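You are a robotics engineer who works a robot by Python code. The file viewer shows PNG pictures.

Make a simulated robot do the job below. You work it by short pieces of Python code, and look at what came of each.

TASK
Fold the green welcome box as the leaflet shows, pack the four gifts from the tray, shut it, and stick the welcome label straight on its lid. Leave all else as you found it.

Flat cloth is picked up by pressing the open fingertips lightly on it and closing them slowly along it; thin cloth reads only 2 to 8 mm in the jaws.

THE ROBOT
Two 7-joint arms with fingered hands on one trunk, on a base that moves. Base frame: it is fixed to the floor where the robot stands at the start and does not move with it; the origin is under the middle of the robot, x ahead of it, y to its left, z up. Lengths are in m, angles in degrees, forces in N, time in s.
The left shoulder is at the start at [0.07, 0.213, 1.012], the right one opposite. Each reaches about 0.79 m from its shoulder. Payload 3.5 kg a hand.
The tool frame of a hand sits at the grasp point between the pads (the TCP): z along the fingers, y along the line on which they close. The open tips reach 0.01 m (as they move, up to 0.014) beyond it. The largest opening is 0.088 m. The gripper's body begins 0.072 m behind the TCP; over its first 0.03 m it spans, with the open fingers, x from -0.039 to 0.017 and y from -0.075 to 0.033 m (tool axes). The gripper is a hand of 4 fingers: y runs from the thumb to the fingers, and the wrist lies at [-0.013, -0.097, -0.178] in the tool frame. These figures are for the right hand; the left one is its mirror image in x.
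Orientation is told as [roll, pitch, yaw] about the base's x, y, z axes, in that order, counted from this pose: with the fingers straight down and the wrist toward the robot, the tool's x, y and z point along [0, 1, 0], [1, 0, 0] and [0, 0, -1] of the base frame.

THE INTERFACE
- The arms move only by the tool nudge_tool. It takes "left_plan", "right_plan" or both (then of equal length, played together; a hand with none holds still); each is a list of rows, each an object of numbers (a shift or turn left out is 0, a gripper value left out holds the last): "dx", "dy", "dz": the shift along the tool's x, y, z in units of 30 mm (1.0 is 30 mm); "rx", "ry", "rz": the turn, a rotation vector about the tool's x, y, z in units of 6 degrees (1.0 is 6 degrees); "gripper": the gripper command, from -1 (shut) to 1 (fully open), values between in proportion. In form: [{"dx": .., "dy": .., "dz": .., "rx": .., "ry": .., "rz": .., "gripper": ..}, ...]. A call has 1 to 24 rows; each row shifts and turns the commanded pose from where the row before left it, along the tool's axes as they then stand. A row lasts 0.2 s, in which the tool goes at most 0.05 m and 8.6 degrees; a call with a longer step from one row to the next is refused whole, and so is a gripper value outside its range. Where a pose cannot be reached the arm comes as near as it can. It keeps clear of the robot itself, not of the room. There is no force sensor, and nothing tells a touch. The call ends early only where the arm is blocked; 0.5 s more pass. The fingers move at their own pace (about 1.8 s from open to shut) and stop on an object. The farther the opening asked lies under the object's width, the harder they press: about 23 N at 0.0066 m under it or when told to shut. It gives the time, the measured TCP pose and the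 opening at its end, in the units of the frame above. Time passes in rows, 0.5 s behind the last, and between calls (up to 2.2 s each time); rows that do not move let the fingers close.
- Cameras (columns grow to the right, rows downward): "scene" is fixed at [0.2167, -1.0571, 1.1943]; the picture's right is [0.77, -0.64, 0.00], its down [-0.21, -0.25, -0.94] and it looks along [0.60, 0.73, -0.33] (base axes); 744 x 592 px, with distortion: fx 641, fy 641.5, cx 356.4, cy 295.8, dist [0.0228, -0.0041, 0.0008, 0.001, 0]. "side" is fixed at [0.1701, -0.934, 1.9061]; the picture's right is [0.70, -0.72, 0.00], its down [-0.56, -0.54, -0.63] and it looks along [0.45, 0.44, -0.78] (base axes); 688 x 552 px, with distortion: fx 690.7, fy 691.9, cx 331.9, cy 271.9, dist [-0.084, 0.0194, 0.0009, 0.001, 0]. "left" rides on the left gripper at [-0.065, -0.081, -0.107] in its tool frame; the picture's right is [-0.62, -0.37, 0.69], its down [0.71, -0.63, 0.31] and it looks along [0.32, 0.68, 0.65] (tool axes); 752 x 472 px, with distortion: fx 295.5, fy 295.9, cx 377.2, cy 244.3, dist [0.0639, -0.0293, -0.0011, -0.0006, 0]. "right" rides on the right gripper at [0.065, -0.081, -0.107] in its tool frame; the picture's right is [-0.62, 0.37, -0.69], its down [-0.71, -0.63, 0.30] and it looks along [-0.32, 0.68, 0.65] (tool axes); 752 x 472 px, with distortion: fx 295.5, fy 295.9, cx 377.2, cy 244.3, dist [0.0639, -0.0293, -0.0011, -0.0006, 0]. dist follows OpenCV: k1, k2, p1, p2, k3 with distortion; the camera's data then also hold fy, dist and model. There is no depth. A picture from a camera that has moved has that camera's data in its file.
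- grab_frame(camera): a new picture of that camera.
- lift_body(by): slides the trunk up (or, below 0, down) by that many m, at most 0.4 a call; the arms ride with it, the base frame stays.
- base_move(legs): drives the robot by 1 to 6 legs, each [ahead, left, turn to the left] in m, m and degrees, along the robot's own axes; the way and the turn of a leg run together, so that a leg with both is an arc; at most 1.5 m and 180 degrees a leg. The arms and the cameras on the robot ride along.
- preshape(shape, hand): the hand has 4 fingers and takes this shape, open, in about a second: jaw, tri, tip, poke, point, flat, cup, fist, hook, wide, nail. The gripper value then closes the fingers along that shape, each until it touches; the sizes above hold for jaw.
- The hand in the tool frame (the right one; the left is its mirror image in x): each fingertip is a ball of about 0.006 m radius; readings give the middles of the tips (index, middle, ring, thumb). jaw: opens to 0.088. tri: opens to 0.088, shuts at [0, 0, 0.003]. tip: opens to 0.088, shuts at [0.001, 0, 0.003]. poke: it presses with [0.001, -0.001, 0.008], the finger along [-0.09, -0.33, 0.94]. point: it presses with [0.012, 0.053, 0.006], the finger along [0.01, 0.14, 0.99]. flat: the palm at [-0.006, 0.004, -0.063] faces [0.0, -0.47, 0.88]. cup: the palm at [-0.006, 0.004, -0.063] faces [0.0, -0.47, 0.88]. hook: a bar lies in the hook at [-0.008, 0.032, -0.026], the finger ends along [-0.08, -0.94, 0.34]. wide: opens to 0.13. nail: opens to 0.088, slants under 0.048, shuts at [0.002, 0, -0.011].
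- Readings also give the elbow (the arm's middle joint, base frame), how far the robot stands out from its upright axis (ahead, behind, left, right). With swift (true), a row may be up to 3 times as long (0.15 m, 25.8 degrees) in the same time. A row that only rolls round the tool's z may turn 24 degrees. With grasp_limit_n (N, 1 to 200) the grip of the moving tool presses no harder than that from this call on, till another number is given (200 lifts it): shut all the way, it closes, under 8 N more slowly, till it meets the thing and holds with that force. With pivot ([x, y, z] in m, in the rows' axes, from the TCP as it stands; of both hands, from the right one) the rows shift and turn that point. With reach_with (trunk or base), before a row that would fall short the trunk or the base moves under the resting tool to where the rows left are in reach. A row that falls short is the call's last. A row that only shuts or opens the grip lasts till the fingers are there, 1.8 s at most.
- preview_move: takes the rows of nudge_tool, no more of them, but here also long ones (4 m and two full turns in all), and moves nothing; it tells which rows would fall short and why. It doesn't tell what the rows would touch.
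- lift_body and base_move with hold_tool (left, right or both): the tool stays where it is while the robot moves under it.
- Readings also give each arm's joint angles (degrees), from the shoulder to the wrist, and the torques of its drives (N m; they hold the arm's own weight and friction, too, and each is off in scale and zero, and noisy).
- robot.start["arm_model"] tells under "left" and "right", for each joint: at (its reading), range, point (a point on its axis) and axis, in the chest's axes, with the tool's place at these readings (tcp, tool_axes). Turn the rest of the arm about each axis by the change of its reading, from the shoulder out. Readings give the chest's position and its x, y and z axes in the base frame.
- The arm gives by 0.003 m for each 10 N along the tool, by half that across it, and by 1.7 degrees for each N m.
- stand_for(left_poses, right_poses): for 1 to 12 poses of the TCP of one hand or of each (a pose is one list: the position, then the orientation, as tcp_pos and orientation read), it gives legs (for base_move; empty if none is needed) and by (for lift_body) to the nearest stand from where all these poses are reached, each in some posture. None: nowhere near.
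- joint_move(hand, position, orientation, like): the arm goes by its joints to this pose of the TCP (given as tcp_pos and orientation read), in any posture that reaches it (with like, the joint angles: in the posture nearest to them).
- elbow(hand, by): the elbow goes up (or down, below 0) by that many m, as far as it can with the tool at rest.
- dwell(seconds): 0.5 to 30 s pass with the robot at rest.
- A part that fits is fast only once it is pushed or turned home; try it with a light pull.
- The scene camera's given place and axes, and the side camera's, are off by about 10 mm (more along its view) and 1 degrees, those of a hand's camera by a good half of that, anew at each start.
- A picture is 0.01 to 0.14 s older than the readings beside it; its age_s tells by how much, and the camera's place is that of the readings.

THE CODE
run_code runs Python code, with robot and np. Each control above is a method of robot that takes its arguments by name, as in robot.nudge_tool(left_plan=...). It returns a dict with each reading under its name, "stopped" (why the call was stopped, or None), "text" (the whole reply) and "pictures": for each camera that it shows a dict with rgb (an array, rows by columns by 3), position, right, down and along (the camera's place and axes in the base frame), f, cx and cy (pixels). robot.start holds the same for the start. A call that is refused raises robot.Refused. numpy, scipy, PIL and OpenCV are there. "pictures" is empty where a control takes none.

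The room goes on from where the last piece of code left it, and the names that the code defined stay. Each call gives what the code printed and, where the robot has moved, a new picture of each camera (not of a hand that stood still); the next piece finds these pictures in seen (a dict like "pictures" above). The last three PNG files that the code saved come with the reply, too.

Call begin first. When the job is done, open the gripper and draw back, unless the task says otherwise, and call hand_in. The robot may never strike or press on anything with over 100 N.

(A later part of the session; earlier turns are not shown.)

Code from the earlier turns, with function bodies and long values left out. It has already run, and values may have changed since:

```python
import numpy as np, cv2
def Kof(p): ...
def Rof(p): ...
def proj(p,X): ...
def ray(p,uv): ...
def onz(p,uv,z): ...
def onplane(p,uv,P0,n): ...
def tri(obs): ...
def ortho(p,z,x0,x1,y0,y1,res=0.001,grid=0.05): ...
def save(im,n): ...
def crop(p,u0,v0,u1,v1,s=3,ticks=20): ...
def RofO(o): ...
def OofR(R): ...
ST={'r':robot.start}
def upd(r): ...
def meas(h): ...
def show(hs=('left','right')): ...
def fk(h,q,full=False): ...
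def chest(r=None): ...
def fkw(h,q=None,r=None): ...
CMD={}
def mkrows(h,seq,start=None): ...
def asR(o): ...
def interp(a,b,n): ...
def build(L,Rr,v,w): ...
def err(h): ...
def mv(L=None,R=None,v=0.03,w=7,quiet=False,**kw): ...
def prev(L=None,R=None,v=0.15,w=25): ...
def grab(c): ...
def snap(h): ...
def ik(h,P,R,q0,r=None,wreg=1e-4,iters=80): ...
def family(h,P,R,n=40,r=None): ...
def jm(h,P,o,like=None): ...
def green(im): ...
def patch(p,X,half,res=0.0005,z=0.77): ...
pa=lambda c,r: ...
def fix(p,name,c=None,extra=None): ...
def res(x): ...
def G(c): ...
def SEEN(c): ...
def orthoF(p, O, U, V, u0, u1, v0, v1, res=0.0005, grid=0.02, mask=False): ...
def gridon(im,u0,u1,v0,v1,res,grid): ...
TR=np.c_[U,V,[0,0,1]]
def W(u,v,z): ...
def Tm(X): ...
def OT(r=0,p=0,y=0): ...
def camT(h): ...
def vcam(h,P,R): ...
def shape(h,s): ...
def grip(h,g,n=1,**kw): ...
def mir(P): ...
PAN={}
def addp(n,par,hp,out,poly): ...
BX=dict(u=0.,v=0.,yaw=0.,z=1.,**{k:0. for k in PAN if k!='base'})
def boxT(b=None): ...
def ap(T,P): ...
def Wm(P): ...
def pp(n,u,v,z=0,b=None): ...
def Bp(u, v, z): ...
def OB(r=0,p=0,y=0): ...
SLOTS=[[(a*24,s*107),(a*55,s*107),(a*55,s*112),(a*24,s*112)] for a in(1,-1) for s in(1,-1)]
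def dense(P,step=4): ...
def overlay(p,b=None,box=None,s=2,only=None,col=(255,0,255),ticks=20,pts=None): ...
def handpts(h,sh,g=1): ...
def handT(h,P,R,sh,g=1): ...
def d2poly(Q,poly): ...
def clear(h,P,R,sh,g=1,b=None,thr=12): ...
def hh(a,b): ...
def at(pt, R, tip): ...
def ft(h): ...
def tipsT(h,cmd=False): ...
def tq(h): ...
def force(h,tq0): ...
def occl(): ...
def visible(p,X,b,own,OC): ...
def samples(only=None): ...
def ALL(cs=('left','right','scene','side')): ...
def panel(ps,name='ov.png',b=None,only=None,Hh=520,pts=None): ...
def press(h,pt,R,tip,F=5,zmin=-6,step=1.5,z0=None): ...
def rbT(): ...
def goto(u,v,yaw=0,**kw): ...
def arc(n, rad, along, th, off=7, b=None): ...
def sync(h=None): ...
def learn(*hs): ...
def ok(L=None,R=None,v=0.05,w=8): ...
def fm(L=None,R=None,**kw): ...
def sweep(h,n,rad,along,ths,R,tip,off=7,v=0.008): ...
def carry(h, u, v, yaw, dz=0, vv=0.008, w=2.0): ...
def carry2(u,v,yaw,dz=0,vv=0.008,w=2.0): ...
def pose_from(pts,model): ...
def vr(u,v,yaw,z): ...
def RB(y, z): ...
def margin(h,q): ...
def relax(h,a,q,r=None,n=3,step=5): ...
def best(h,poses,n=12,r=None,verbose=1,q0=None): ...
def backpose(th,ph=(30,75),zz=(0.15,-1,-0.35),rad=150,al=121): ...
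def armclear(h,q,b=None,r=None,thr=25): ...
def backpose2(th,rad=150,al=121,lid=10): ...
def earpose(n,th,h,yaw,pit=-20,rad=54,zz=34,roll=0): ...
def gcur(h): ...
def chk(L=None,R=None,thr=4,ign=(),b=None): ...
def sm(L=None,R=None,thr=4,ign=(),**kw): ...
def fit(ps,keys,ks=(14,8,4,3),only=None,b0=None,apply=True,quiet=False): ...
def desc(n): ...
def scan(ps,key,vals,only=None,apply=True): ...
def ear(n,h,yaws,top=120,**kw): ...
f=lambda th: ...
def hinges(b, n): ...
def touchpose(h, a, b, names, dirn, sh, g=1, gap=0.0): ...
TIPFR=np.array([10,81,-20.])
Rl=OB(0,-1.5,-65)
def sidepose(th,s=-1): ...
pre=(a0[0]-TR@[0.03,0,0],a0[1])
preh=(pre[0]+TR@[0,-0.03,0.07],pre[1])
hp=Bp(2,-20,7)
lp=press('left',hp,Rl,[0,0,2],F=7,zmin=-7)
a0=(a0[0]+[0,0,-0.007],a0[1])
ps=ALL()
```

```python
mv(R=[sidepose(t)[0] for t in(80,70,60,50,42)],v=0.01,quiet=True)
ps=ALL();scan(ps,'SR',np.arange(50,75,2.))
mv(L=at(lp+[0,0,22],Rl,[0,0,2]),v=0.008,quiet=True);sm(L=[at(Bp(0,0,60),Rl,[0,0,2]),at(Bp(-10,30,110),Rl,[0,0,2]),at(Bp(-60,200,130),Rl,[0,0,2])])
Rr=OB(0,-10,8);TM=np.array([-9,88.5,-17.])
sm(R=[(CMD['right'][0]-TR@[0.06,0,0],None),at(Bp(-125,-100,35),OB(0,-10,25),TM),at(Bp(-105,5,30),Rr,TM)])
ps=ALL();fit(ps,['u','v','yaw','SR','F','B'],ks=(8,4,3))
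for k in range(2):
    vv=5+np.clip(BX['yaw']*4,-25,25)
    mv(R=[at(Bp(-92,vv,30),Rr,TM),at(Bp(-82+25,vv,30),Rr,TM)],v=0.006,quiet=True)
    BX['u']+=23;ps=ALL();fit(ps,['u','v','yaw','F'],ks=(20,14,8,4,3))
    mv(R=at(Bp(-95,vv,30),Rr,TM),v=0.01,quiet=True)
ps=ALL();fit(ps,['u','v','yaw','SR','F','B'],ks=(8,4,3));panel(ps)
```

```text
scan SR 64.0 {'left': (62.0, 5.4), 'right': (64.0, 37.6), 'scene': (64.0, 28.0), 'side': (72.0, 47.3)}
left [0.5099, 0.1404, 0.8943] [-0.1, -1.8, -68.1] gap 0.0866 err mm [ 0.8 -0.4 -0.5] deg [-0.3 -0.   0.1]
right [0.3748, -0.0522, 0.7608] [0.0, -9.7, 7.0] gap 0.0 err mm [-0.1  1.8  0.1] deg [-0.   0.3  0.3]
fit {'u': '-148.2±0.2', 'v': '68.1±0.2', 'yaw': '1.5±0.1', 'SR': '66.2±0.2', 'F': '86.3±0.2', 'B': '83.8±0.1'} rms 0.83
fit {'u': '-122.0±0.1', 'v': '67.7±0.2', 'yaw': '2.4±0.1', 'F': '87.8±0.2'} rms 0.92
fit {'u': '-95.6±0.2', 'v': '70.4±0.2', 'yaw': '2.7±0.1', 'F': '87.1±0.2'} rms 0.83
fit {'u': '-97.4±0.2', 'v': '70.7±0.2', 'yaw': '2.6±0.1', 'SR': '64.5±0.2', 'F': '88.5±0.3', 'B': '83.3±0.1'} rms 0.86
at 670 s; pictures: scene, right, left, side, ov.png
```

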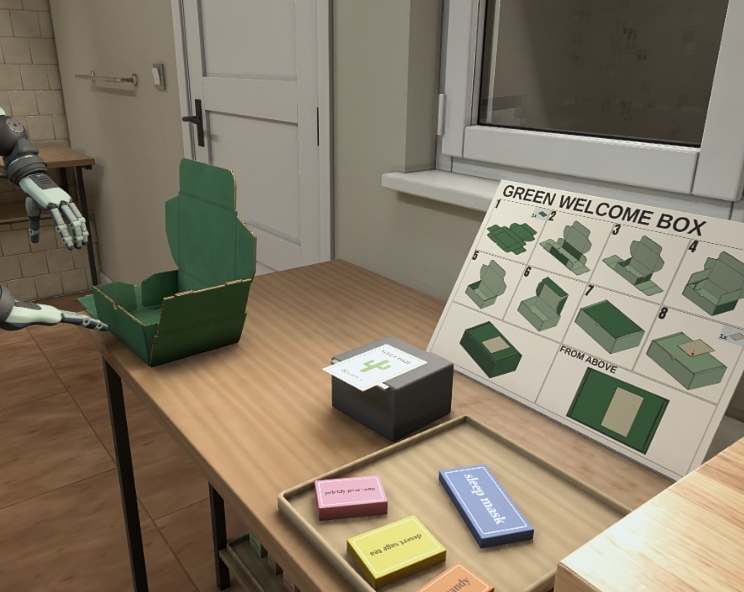

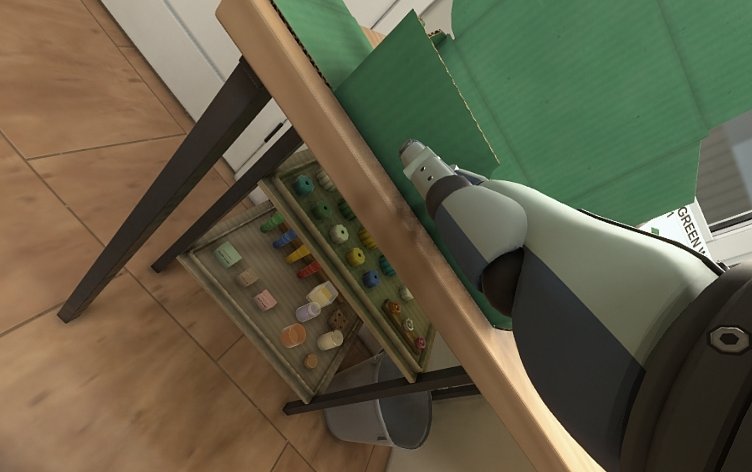

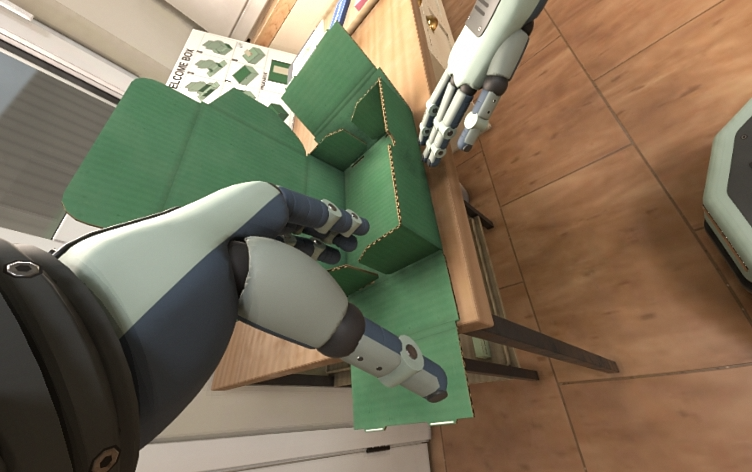

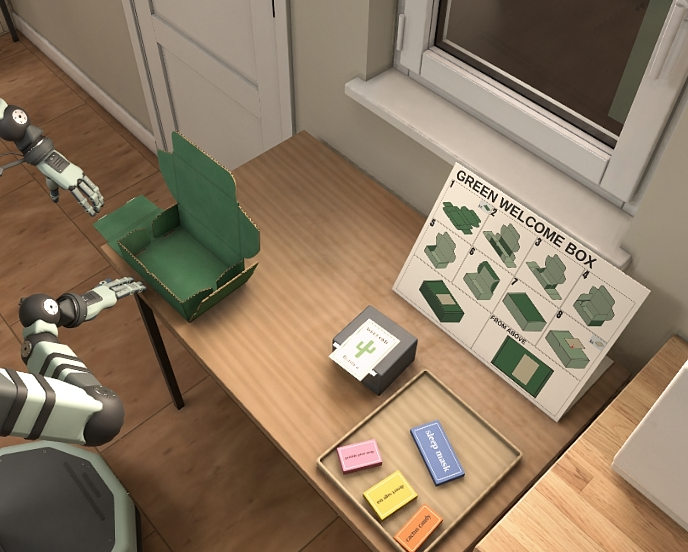

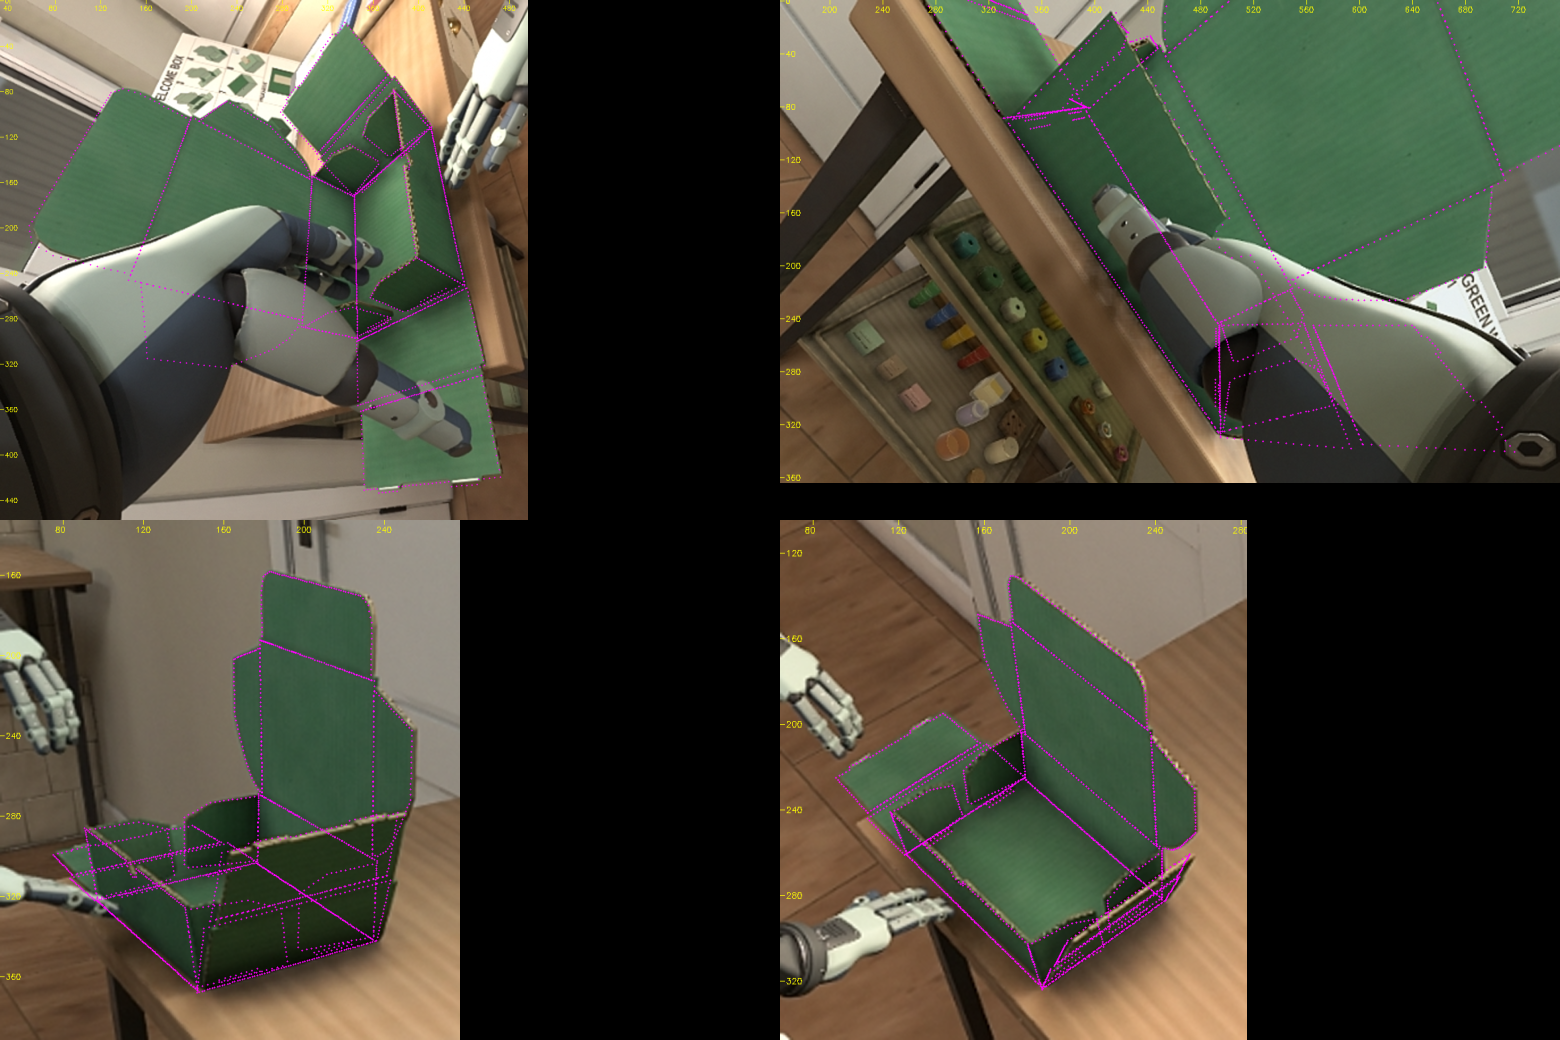

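```python
sm(R=[at(Bp(-120,-30,60),Rr,TM),at(Bp(-100,-60,170),OB(0,0,25),TM)],L=at(Bp(-60,300,130),Rl,[0,0,2]))
shape('right','jaw');shape('left','flat');grip('right',0.7);grip('left',1)
goto(-625,72)
TIPFLi=np.array([9,88.5,-17.])
def sideL(th):
    rad=np.interp(th,[15,55],[125,56]);p,bb=arc('SL',rad,-15,th);a=at(p,OB(0,-14,-70),TIPFLi)
    a,sft=touchpose('left',a,bb,['SL','TL','IL'],hinges(bb,'SL'),'flat');return a,bb,sft
for th in(0,15,30,45,60,88):
    a,bb,sft=sideL(th);print(th,round(sft,1),clear('left',*a,'flat',b=bb,thr=8))
Rr=OB(0,-1.5,30);hp=Bp(-2,-40,7)
a0=sideL(0)[0];a0=(a0[0]+[0,0,-0.008],a0[1]);pre=(a0[0]+TR@[0,0.05,0],a0[1]);preh=(pre[0]+[0,0,0.1],pre[1])
sm(R=at(hp+[0,0,100],Rr,[0,0,2]),L=preh);sm(R=at(hp+[0,0,22],Rr,[0,0,2]),L=pre)
rp=press('right',hp,Rr,[0,0,2],F=9,zmin=-7)
ps=ALL();fit(ps,['u','v','yaw','F','B'],ks=(8,4,3))
print(ok(L=[a0]+[sideL(t)[0] for t in(0,15,30,45,60,88)]));show()
```

```text
left [0.5567, 0.2373, 0.8955] [-0.1, -1.6, -68.1] gap 0.0866 err mm [-0.9 -1.7  0.7] deg [-0.1  0.1  0.1]
right [0.4288, -0.1478, 0.9178] [-0.1, 0.0, 24.0] gap 0.0 err mm [0.  0.9 2. ] deg [-0.1 -0.  -0.3]
base [-623.2766   72.4441    0.0834] None
0 20.6 {'IL': (0.1, 'index')}
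15 11.9 {'IL': (0.1, 'index')}
30 7.0 {'IL': (-0.0, 'index')}
45 0.8 {'SL': (2.1, 'middle'), 'TL': (0.7, 'middle'), 'IL': (-0.0, 'middle')}
60 -0.2 {'SL': (0.0, 'middle'), 'TL': (2.7, 'middle'), 'IL': (4.0, 'middle')}
88 -0.7 {'eFL': (5.2, 'middle'), 'SL': (0.0, 'middle'), 'TL': (6.6, 'middle')}
left [0.5711, 0.3049, 0.7913] [0.1, -13.7, -70.9] gap 0.0805 err mm [1.9 1.9 1. ] deg [ 0.3  0.  -0.2]
right [0.6117, -0.1028, 0.8741] [-0.2, -1.7, 29.4] gap 0.0748 err mm [ 0.4 -1.1  2.3] deg [-0.1 -0.3  0.1]
left [0.5693, 0.3055, 0.6884] [0.0, -14.2, -71.0] gap 0.0805 err mm [ 0.1  2.5 -1.9] deg [-0.2 -0.1 -0.3]
right [0.6115, -0.1001, 0.7936] [-0.2, -1.5, 29.3] gap 0.0748 err mm [ 0.2  1.6 -0.2] deg [-0.2 -0.1  0. ]
right pressed dz -5.5 F [0.1 0.1 9.8]
fit {'u': '-94.9±0.2', 'v': '71.4±0.2', 'yaw': '3.0±0.1', 'F': '86.7±0.3', 'B': '83.9±0.1'} rms 0.91
True
left [0.5688, 0.3055, 0.6887] [0.0, -14.3, -71.1] gap 0.0 flat q [57.7, 50.2, 52.9, 44.2, -25.3, -53.6, -108.5] elb [0.3475, 0.3792, 1.054]
right [0.6133, -0.1008, 0.7715] [-0.1, -1.4, 29.2] gap 0.074 jaw q [70.9, 28.4, 79.0, 89.2, 29.7, 29.6, -79.3] elb [0.3966, -0.3779, 1.0814]
t 687.1 stopped None base [0.0888, -0.0298, -3.2] chest [0.0909, -0.0315, 1.1795]
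at 687 s; pictures: scene, right, left, side
```

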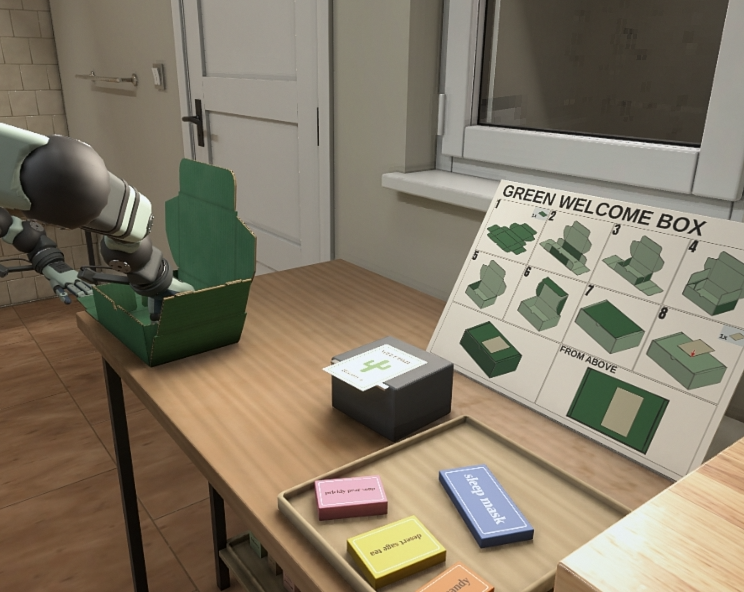

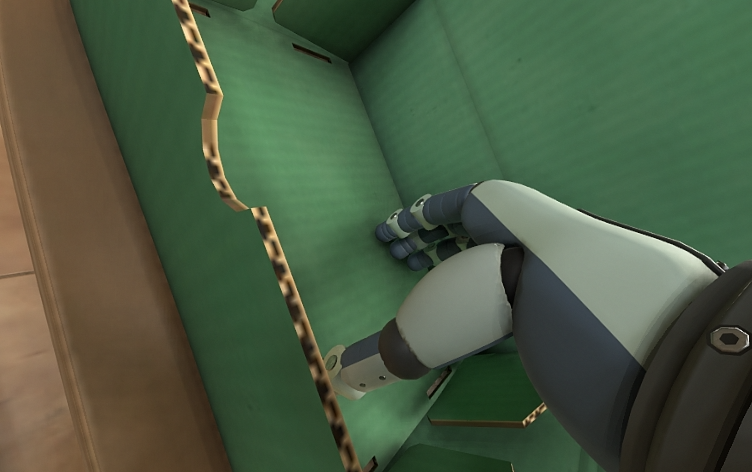

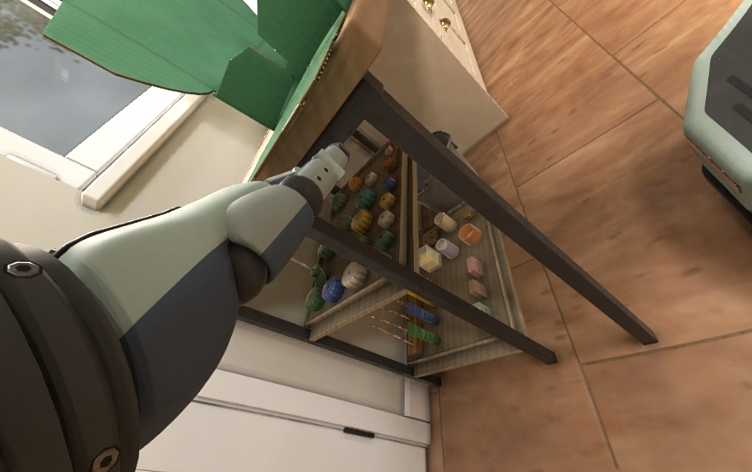

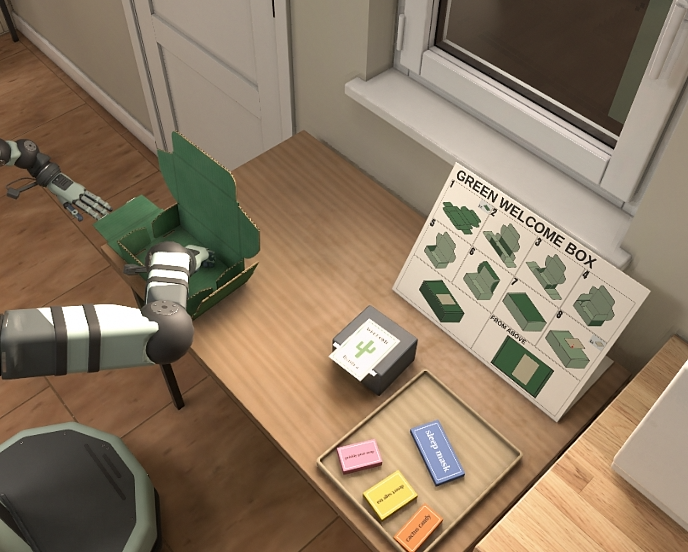

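```python
a0=sideL(0)[0];a0=(a0[0]+[0,0,-0.008],a0[1]);sm(L=a0,thr=2,v=0.012)
mv(L=[sideL(t)[0] for t in(0,8,15,22,30,38,45,52,60)],v=0.009)
BX['SL']=58;ps=ALL();fit(ps,['u','v','yaw','SL','F','B'],ks=(14,8,4,3))
mv(L=[sideL(t)[0] for t in(68,76,83,89)],v=0.007)
BX['SL']=87;ps=ALL();fit(ps,['u','v','yaw','SL','F','B'],ks=(14,8,4,3));panel(ps,'a.png')
mv(L=[sideL(t)[0] for t in(80,70,60)],v=0.01,quiet=True)
mv(L=(CMD['left'][0]+TR@[0,0.05,0.0],None),v=0.02,quiet=True)
BX['SL']=64;ps=ALL();fit(ps,['u','v','yaw','SL','SR','F','B'],ks=(14,8,4,3));panel(ps)
```

```text
left [0.5661, 0.2532, 0.6907] [0.1, -14.1, -70.4] gap 0.0 err mm [-0.5 -0.1  0.4] deg [-0.1 -0.1 -0.1]
left [0.5657, 0.1631, 0.7727] [0.0, -14.3, -70.1] gap 0.0 err mm [-0.4  0.9  1.7] deg [-0.3 -0.1  0.2]
fit {'u': '-97.7±0.2', 'v': '69.4±0.2', 'yaw': '2.3±0.1', 'SL': '65.2±0.3', 'F': '86.5±0.5', 'B': '83.7±0.1'} rms 0.95
left [0.5666, 0.1368, 0.7825] [0.0, -14.3, -70.2] gap 0.0 err mm [1.3 2.5 0.7] deg [-0.3 -0.1  0.7]
fit {'u': '-95.3±0.3', 'v': '70.6±0.2', 'yaw': '2.1±0.1', 'SL': '93.4±0.2', 'F': '88.1±0.4', 'B': '83.8±0.1'} rms 0.84
fit {'u': '-94.3±0.2', 'v': '69.8±0.2', 'yaw': '2.3±0.1', 'SL': '57.7±0.2', 'SR': '64.8±0.2', 'F': '86.3±0.3', 'B': '84.2±0.1'} rms 0.93
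at 698 s; pictures: scene, left, side, a.png, ov.png
```

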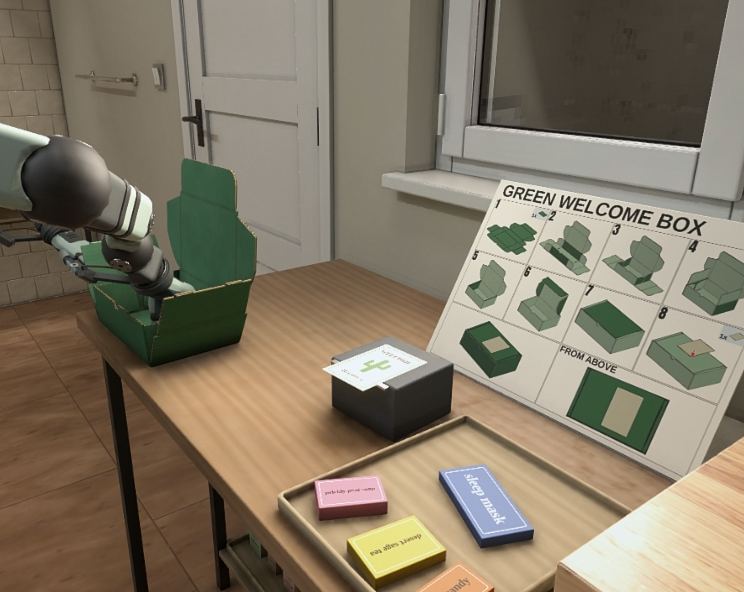

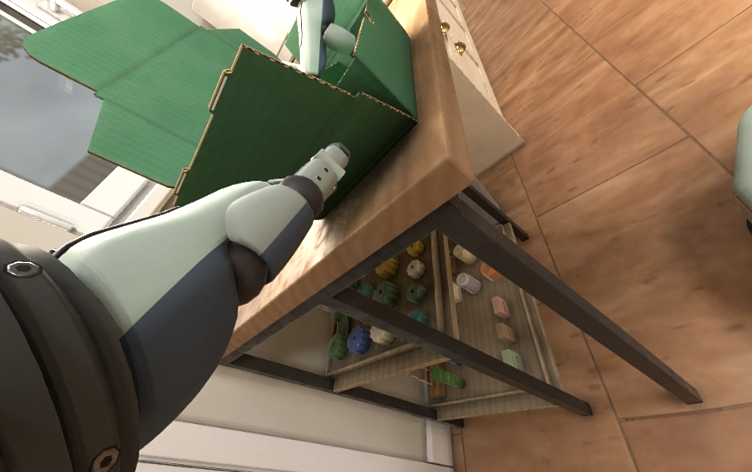

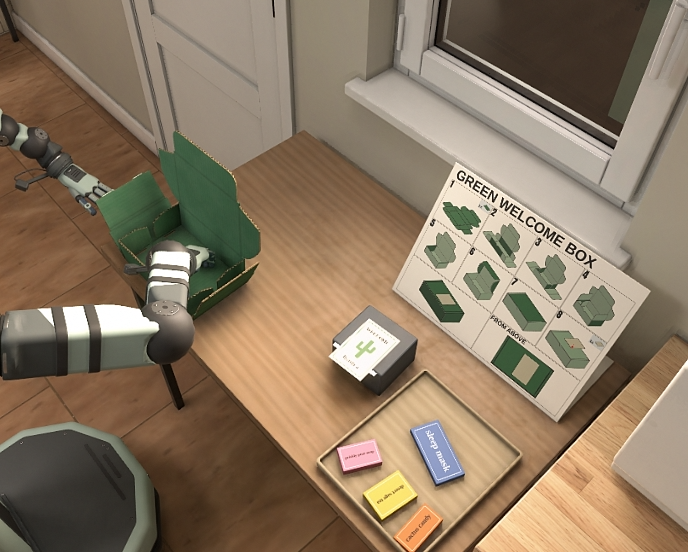

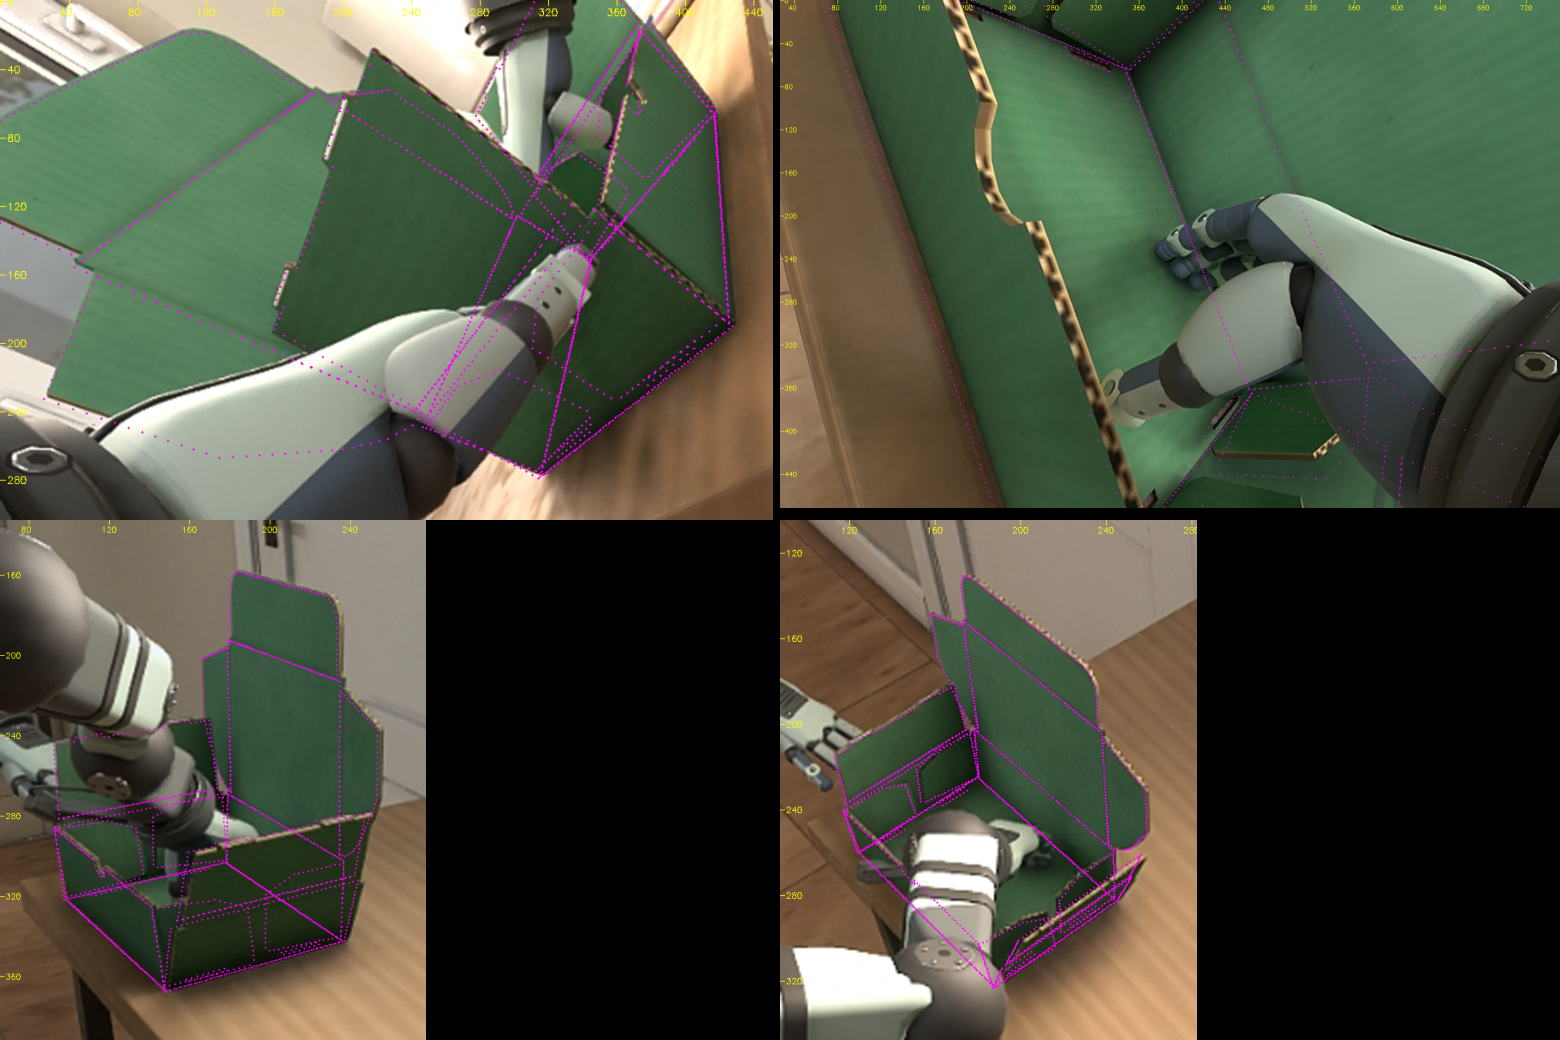

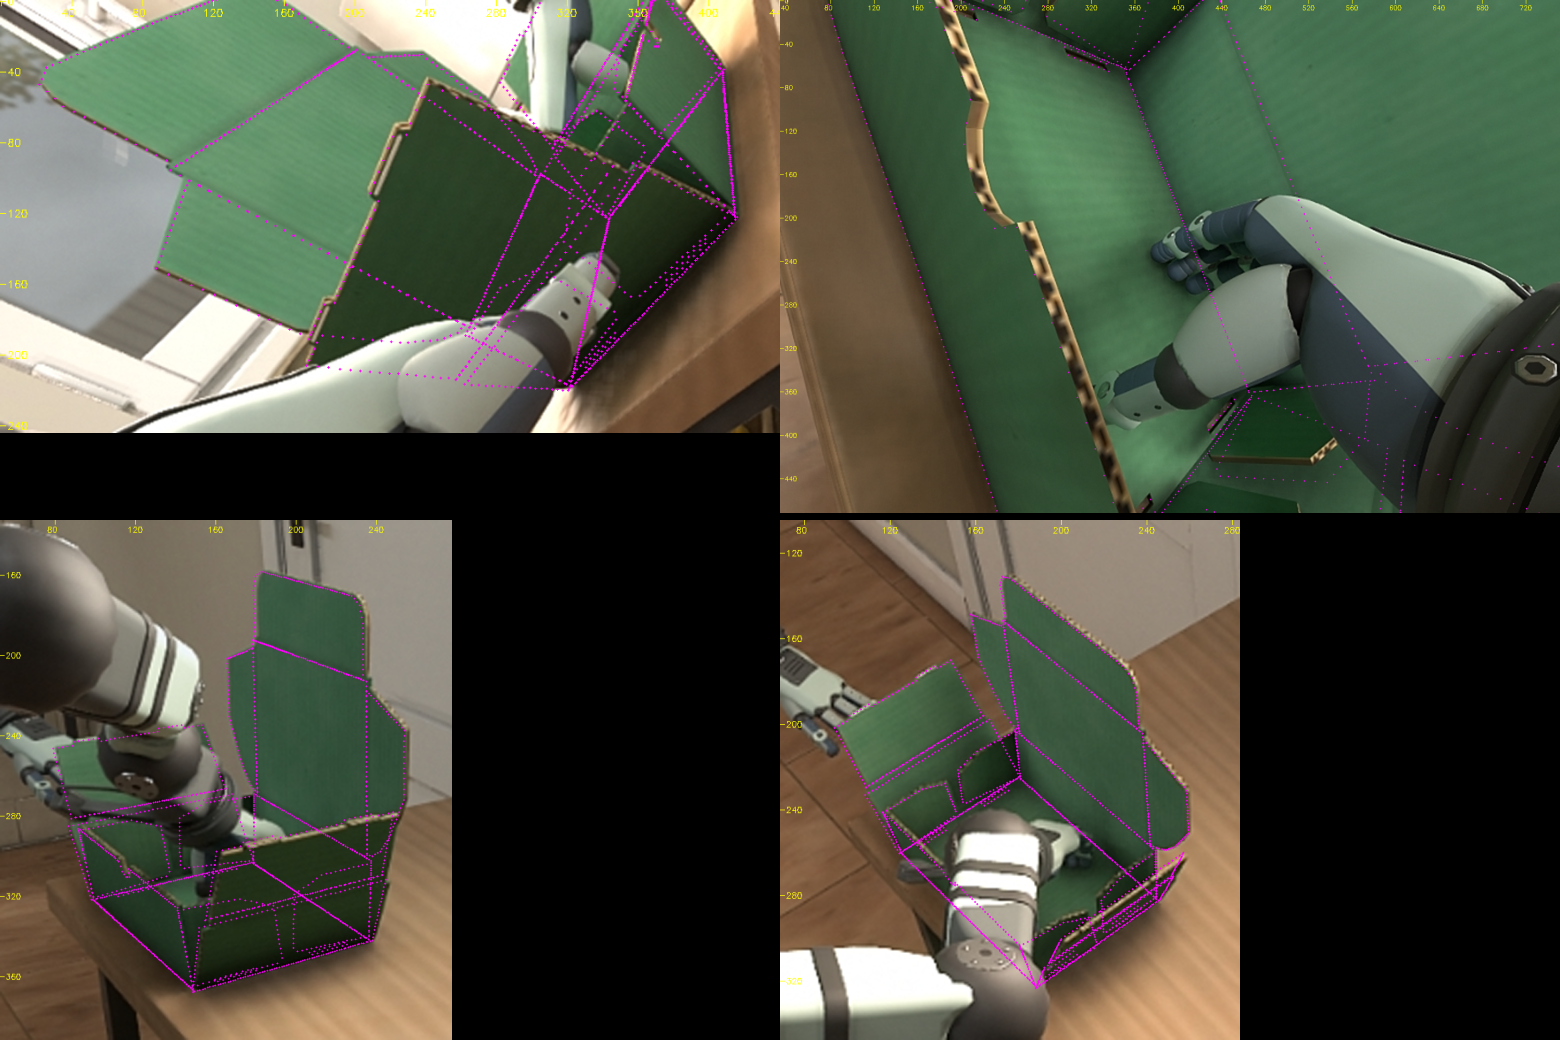

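```python
sm(L=[(CMD['left'][0]+TR@[0,0.03,0.05],None),at(Bp(-20,215,200),OB(0,0,-80),TIPFLi)])
shape('left','jaw');grip('left',1)
fm(L=at(Bp(-10,200,170),OB(0,0,-85),[0,50,2]))
ps=ALL();K_=['u','v','yaw','SL','F','B']
for sub in([0],[1],[2],[3],[2,3]):
    print([ps[i]['name'] for i in sub],end=' ');fit([ps[i] for i in sub],K_,ks=(8,4,3),apply=False)
print(err('left'),err('right'));panel(ps)
```

```text
left [0.5771, 0.2393, 0.9466] [-0.2, -0.3, -80.9] gap 0.0 err mm [-0.6  0.9  0.8] deg [-0.3  0.2  0.1]
left [0.6062, 0.1866, 0.9344] [-0.1, 0.0, -85.9] gap 0.0871 err mm [-0.5 -0.5 -0.4] deg [-0.   0.1  0.1]
['left'] fit {'u': '-95.3±0.2', 'v': '69.4±0.4', 'yaw': '2.6±0.1', 'SL': '57.8±0.2', 'F': '87.6±0.3', 'B': '84.8±0.2'} rms 0.85
['right'] fit {'u': '-92.8±0.2', 'v': '70.4±0.3', 'yaw': '2.2±0.2', 'SL': '57.7±10.0', 'F': '86.8±0.3', 'B': '93.9±0.9'} rms 0.33
['scene'] fit {'u': '-92.0±0.4', 'v': '71.0±0.9', 'yaw': '2.8±0.1', 'SL': '69.1±7.1', 'F': '85.5±0.8', 'B': '84.0±0.2'} rms 0.47
['side'] fit {'u': '-92.6±0.5', 'v': '73.4±0.4', 'yaw': '2.4±0.2', 'SL': '60.2±0.7', 'F': '81.3±0.8', 'B': '84.2±0.1'} rms 0.74
['scene', 'side'] fit {'u': '-91.8±0.3', 'v': '72.9±0.4', 'yaw': '2.8±0.1', 'SL': '59.8±0.7', 'F': '82.7±0.9', 'B': '84.1±0.1'} rms 0.65
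(array([-0.0004, -0.0005, -0.0003]), array([-0.0059,  0.0831,  0.0539])) (array([0.0015, 0.0016, 0.0056]), array([-0.1853,  0.1252,  0.2126]))
at 703 s; pictures: scene, left, side, ov.png
```

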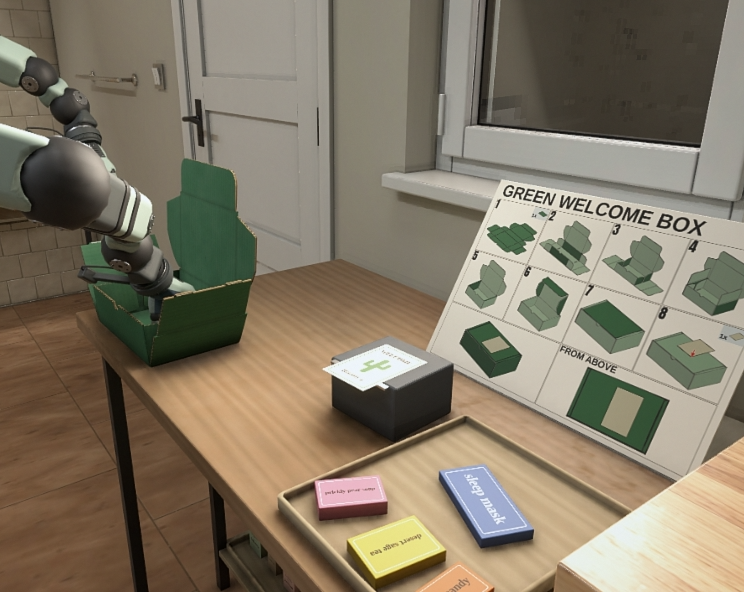

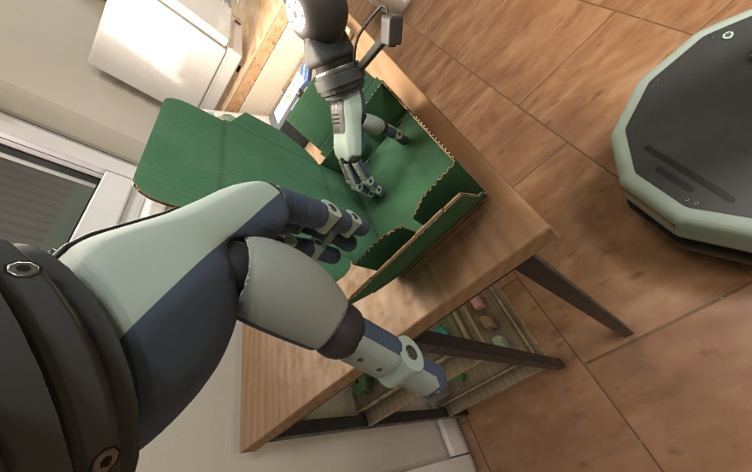

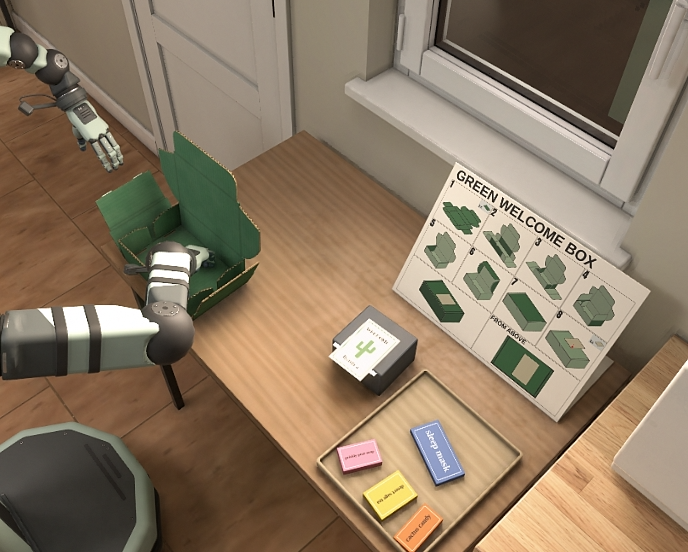

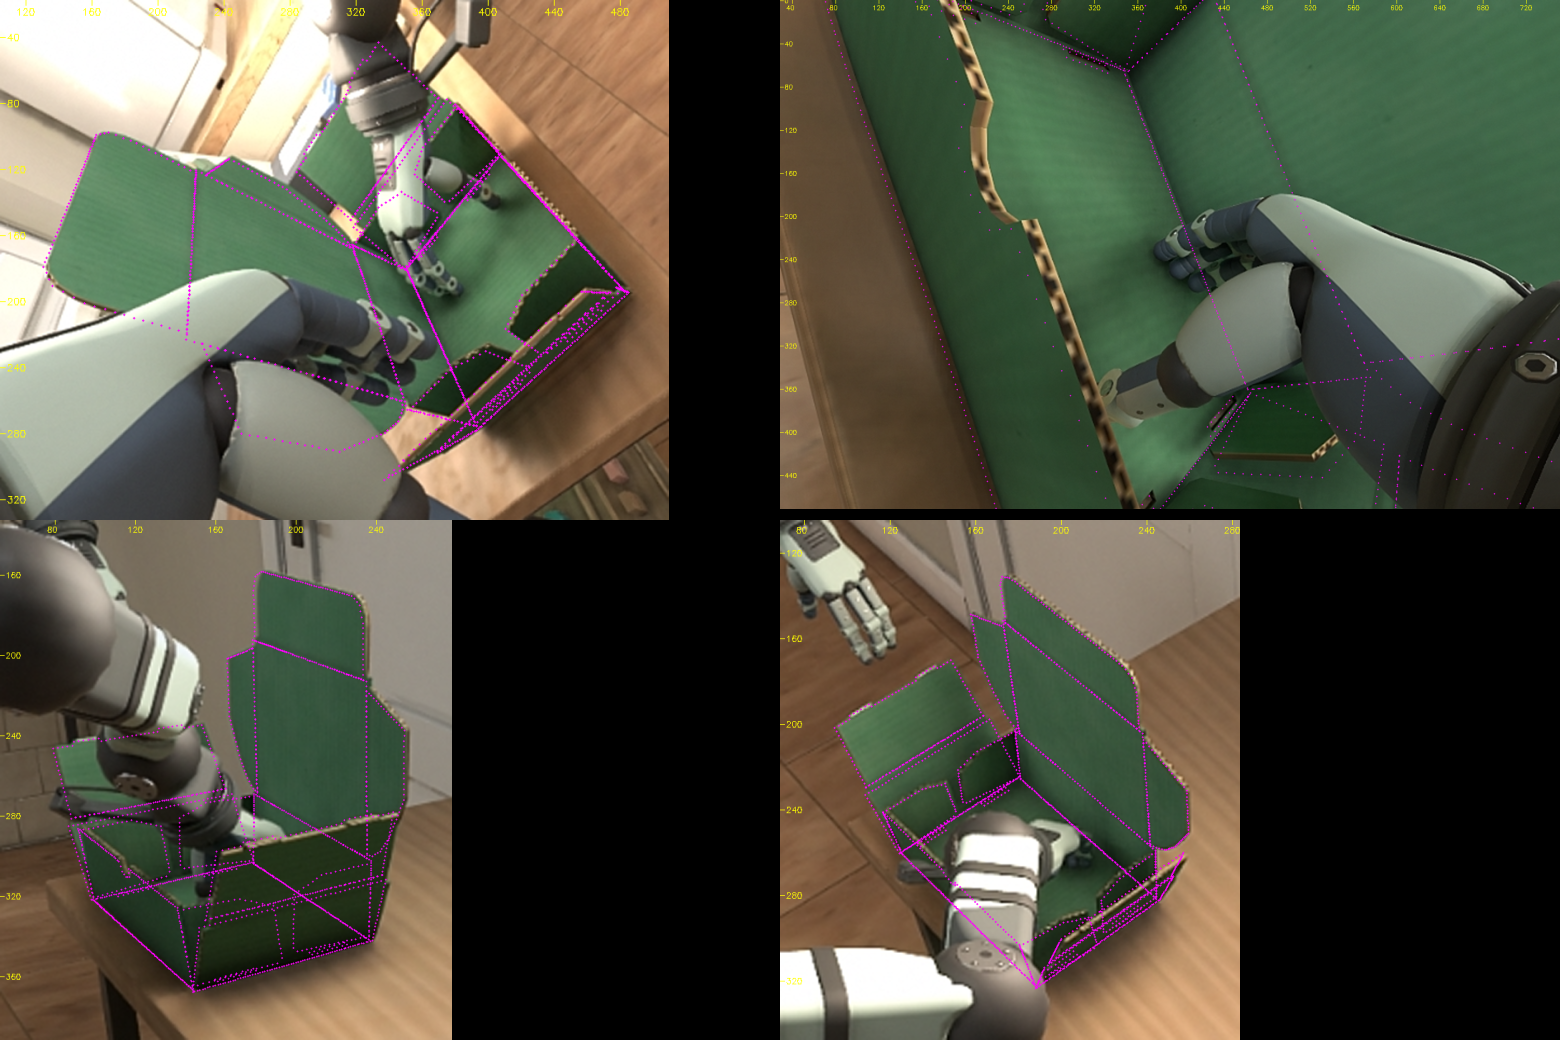

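```python
import inspect
for k in ['SL','TL','IL','eFL','eBL']: print(k,PAN[k])
print(SLOTS)
ps=ALL()
panel(ps)
show()
```

```text
SL {'par': 'base', 'hp': array([  0. , 115.5,   0. ]), 'out': array([0., 1., 0.]), 'poly': array([[-76. , 115.5,   0. ],
       [-76. , 185. ,   0. ],
       [ 76. , 185. ,   0. ],
       [ 76. , 115.5,   0. ]])}
TL {'par': 'SL', 'hp': array([  0., 185.,   0.]), 'out': array([0., 1., 0.]), 'poly': array([[-72. , 185. ,   0. ],
       [-72. , 191.5,   0. ],
       [ 72. , 191.5,   0. ],
       [ 72. , 185. ,   0. ]])}
IL {'par': 'TL', 'hp': array([  0. , 191.5,   0. ]), 'out': array([0., 1., 0.]), 'poly': array([[-71.5, 191.5,   0. ],
       [-69. , 258. ,   0. ],
       [-52. , 258. ,   0. ],
       [-50. , 261. ,   0. ],
       [-28. , 261. ,   0. ],
       [-26. , 258. ,   0. ],
       [ 26. , 258. ,   0. ],
       [ 28. , 261. ,   0. ],
       [ 50. , 261. ,   0. ],
       [ 52. , 258. ,   0. ],
       [ 69. , 258. ,   0. ],
       [ 71.5, 191.5,   0. ]])}
eFL {'par': 'F', 'hp': array([  0. , 112.5,   0. ]), 'out': array([0., 1., 0.]), 'poly': array([[ -77.5,  112.5,    0. ],
       [ -77.5,  178. ,    0. ],
       [ -81. ,  182. ,    0. ],
       [-125.5,  182. ,    0. ],
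       [-138. ,  158. ,    0. ],
       [-141. ,  112.5,    0. ]])}
eBL {'par': 'B', 'hp': array([  0. , 112.5,   0. ]), 'out': array([0., 1., 0.]), 'poly': array([[ 77.5, 112.5,   0. ],
       [ 77.5, 178. ,   0. ],
       [ 81. , 182. ,   0. ],
       [125.5, 182. ,   0. ],
       [138. , 158. ,   0. ],
       [141. , 112.5,   0. ]])}
[[(24, 107), (55, 107), (55, 112), (24, 112)], [(24, -107), (55, -107), (55, -112), (24, -112)], [(-24, 107), (-55, 107), (-55, 112), (-24, 112)], [(-24, -107), (-55, -107), (-55, -112), (-24, -112)]]
left [0.6062, 0.1866, 0.9344] [-0.1, 0.0, -85.9] gap 0.0871 jaw q [121.6, 45.9, 32.1, 89.2, 19.8, -43.1, -113.5] elb [0.3783, 0.3689, 1.2731]
right [0.6128, -0.1001, 0.7719] [-0.1, -1.3, 29.5] gap 0.0743 jaw q [70.7, 28.5, 79.5, 89.1, 30.2, 29.4, -79.4] elb [0.3951, -0.3777, 1.0855]
t 703.2 stopped None base [0.0888, -0.0298, -3.2] chest [0.0913, -0.0315, 1.1794]
at 703 s; pictures: ov.png
```

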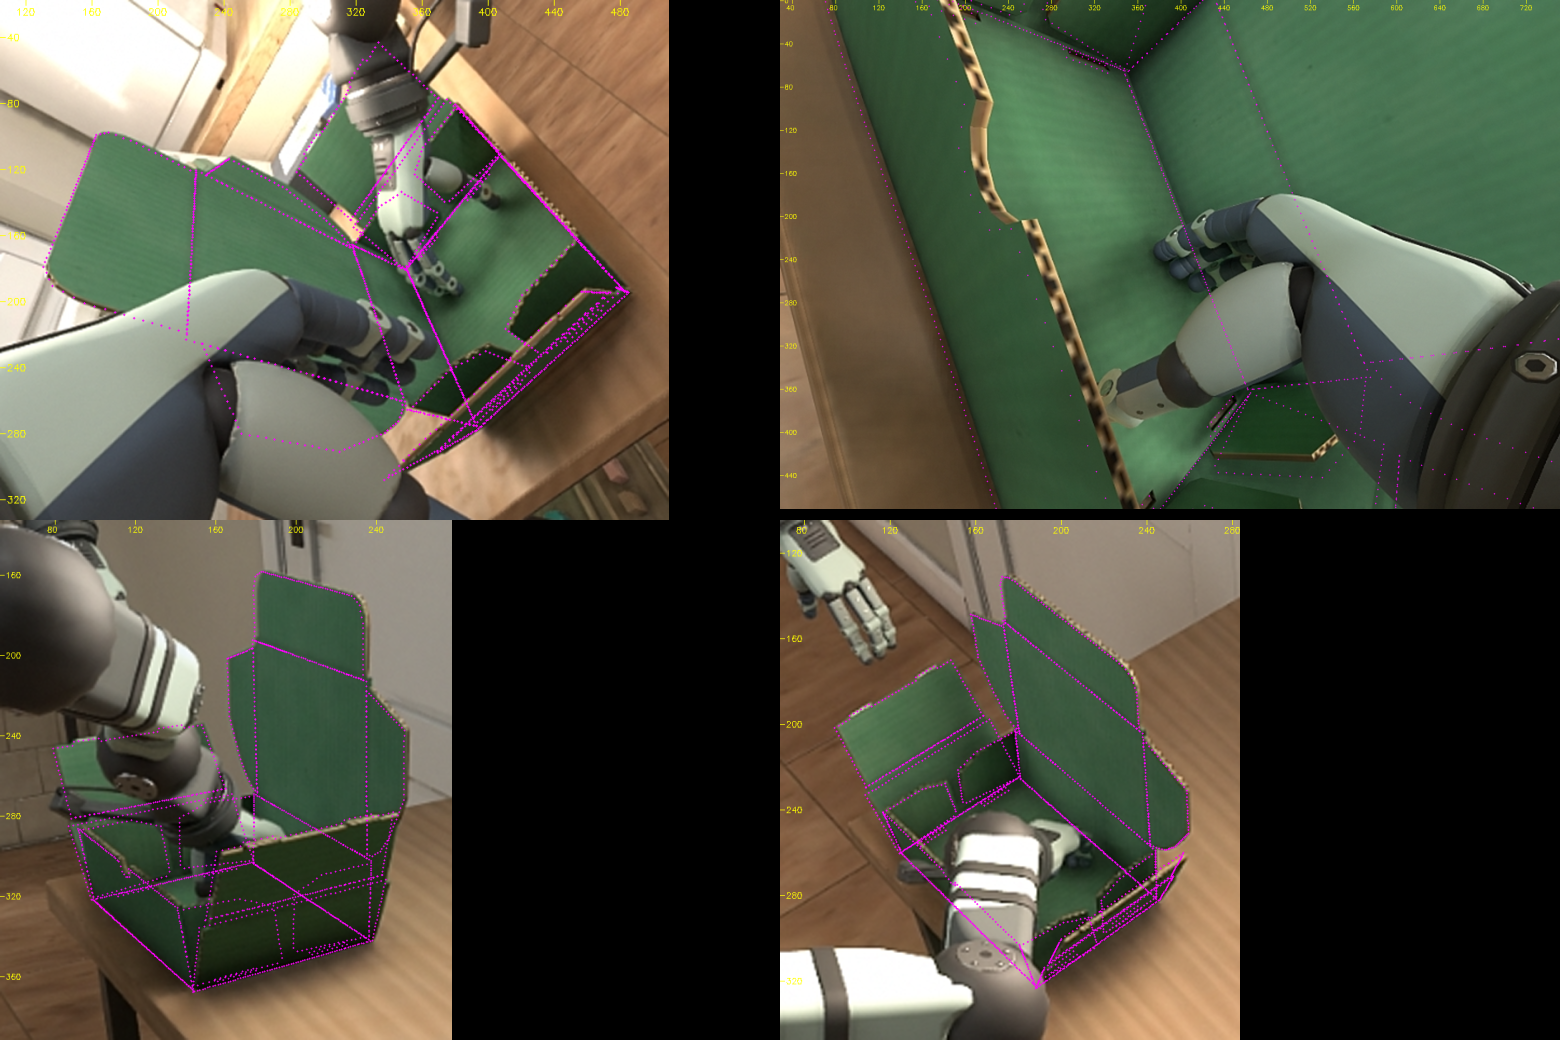

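```python
def rollA(sg,th,tilt,r=55,uo=0):   # outer wall angle th (<=90)
    v=115.5+(76+r)*np.cos(np.radians(th))+7*np.sin(np.radians(th));z=1+(76+r)*np.sin(np.radians(th))-7*np.cos(np.radians(th))
    return at(Bp(uo,sg*v,z),OB(0,-tilt,-sg*88),[sg*9,50,2])
def rollB(sg,th,tilt,r=55,uo=0):   # top crease angle
    t=np.radians(th);v=115.5-(6.5+r)*np.sin(t)+7*np.cos(t);z=70.5+(6.5+r)*np.cos(t)+7*np.sin(t)
    return at(Bp(uo,sg*v,z),OB(0,-tilt,-sg*88),[sg*9,50,2])
A=[rollA(1,t,35) for t in (45,58,70,80,90)]+[rollB(1,t,k) for t,k in ((15,35),(30,35),(45,33),(60,30),(75,27),(90,25))]
print(best('left',A,q0=ST['r']['left_joint angles']))
print(ok(L=A))
for a,(sl,tl) in zip(A,[(58,0),(58,0),(70,0),(80,0),(90,0),(90,15),(90,30),(90,45),(90,60),(90,75),(90,90)]):
    b=dict(BX);b['SL']=sl;b['TL']=tl
    print(sl,tl,clear('left',*a,'jaw',1,b=b,thr=14),hh((*a,'jaw',1),(*CMD['right'],'jaw',0.7)))
```

```text
  left 12 [  67.   48.   72.   51.    1.  -74. -125.] [  69.   40.   83.   72.   24.  -40. -132.] 319
[  67.4037   47.7642   71.7481   50.8283    0.954   -74.4742 -125.1126]
True
58 0 {} (216.0, 'ring', 'index')
58 0 {'IL': (-3.7, 'index')} (198.9, 'ring', 'index')
70 0 {'IL': (-1.0, 'index')} (178.6, 'ring', 'palm')
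80 0 {'IL': (-0.5, 'index')} (159.7, 'ring', 'palm')
90 0 {'IL': (-0.5, 'index')} (139.4, 'ring', 'palm')
90 15 {'IL': (-0.5, 'index')} (124.4, 'ring', 'palm')
90 30 {'IL': (-0.4, 'index')} (108.4, 'ring', 'palm')
90 45 {'IL': (-0.3, 'index')} (92.4, 'ring', 'palm')
90 60 {'IL': (-0.2, 'index')} (77.6, 'ring', 'palm')
90 75 {'IL': (-0.1, 'index')} (66.0, 'ring', 'palm')
90 90 {'IL': (-0.0, 'index')} (59.0, 'ring', 'index')
at 703 s; pictures: scene, side
```

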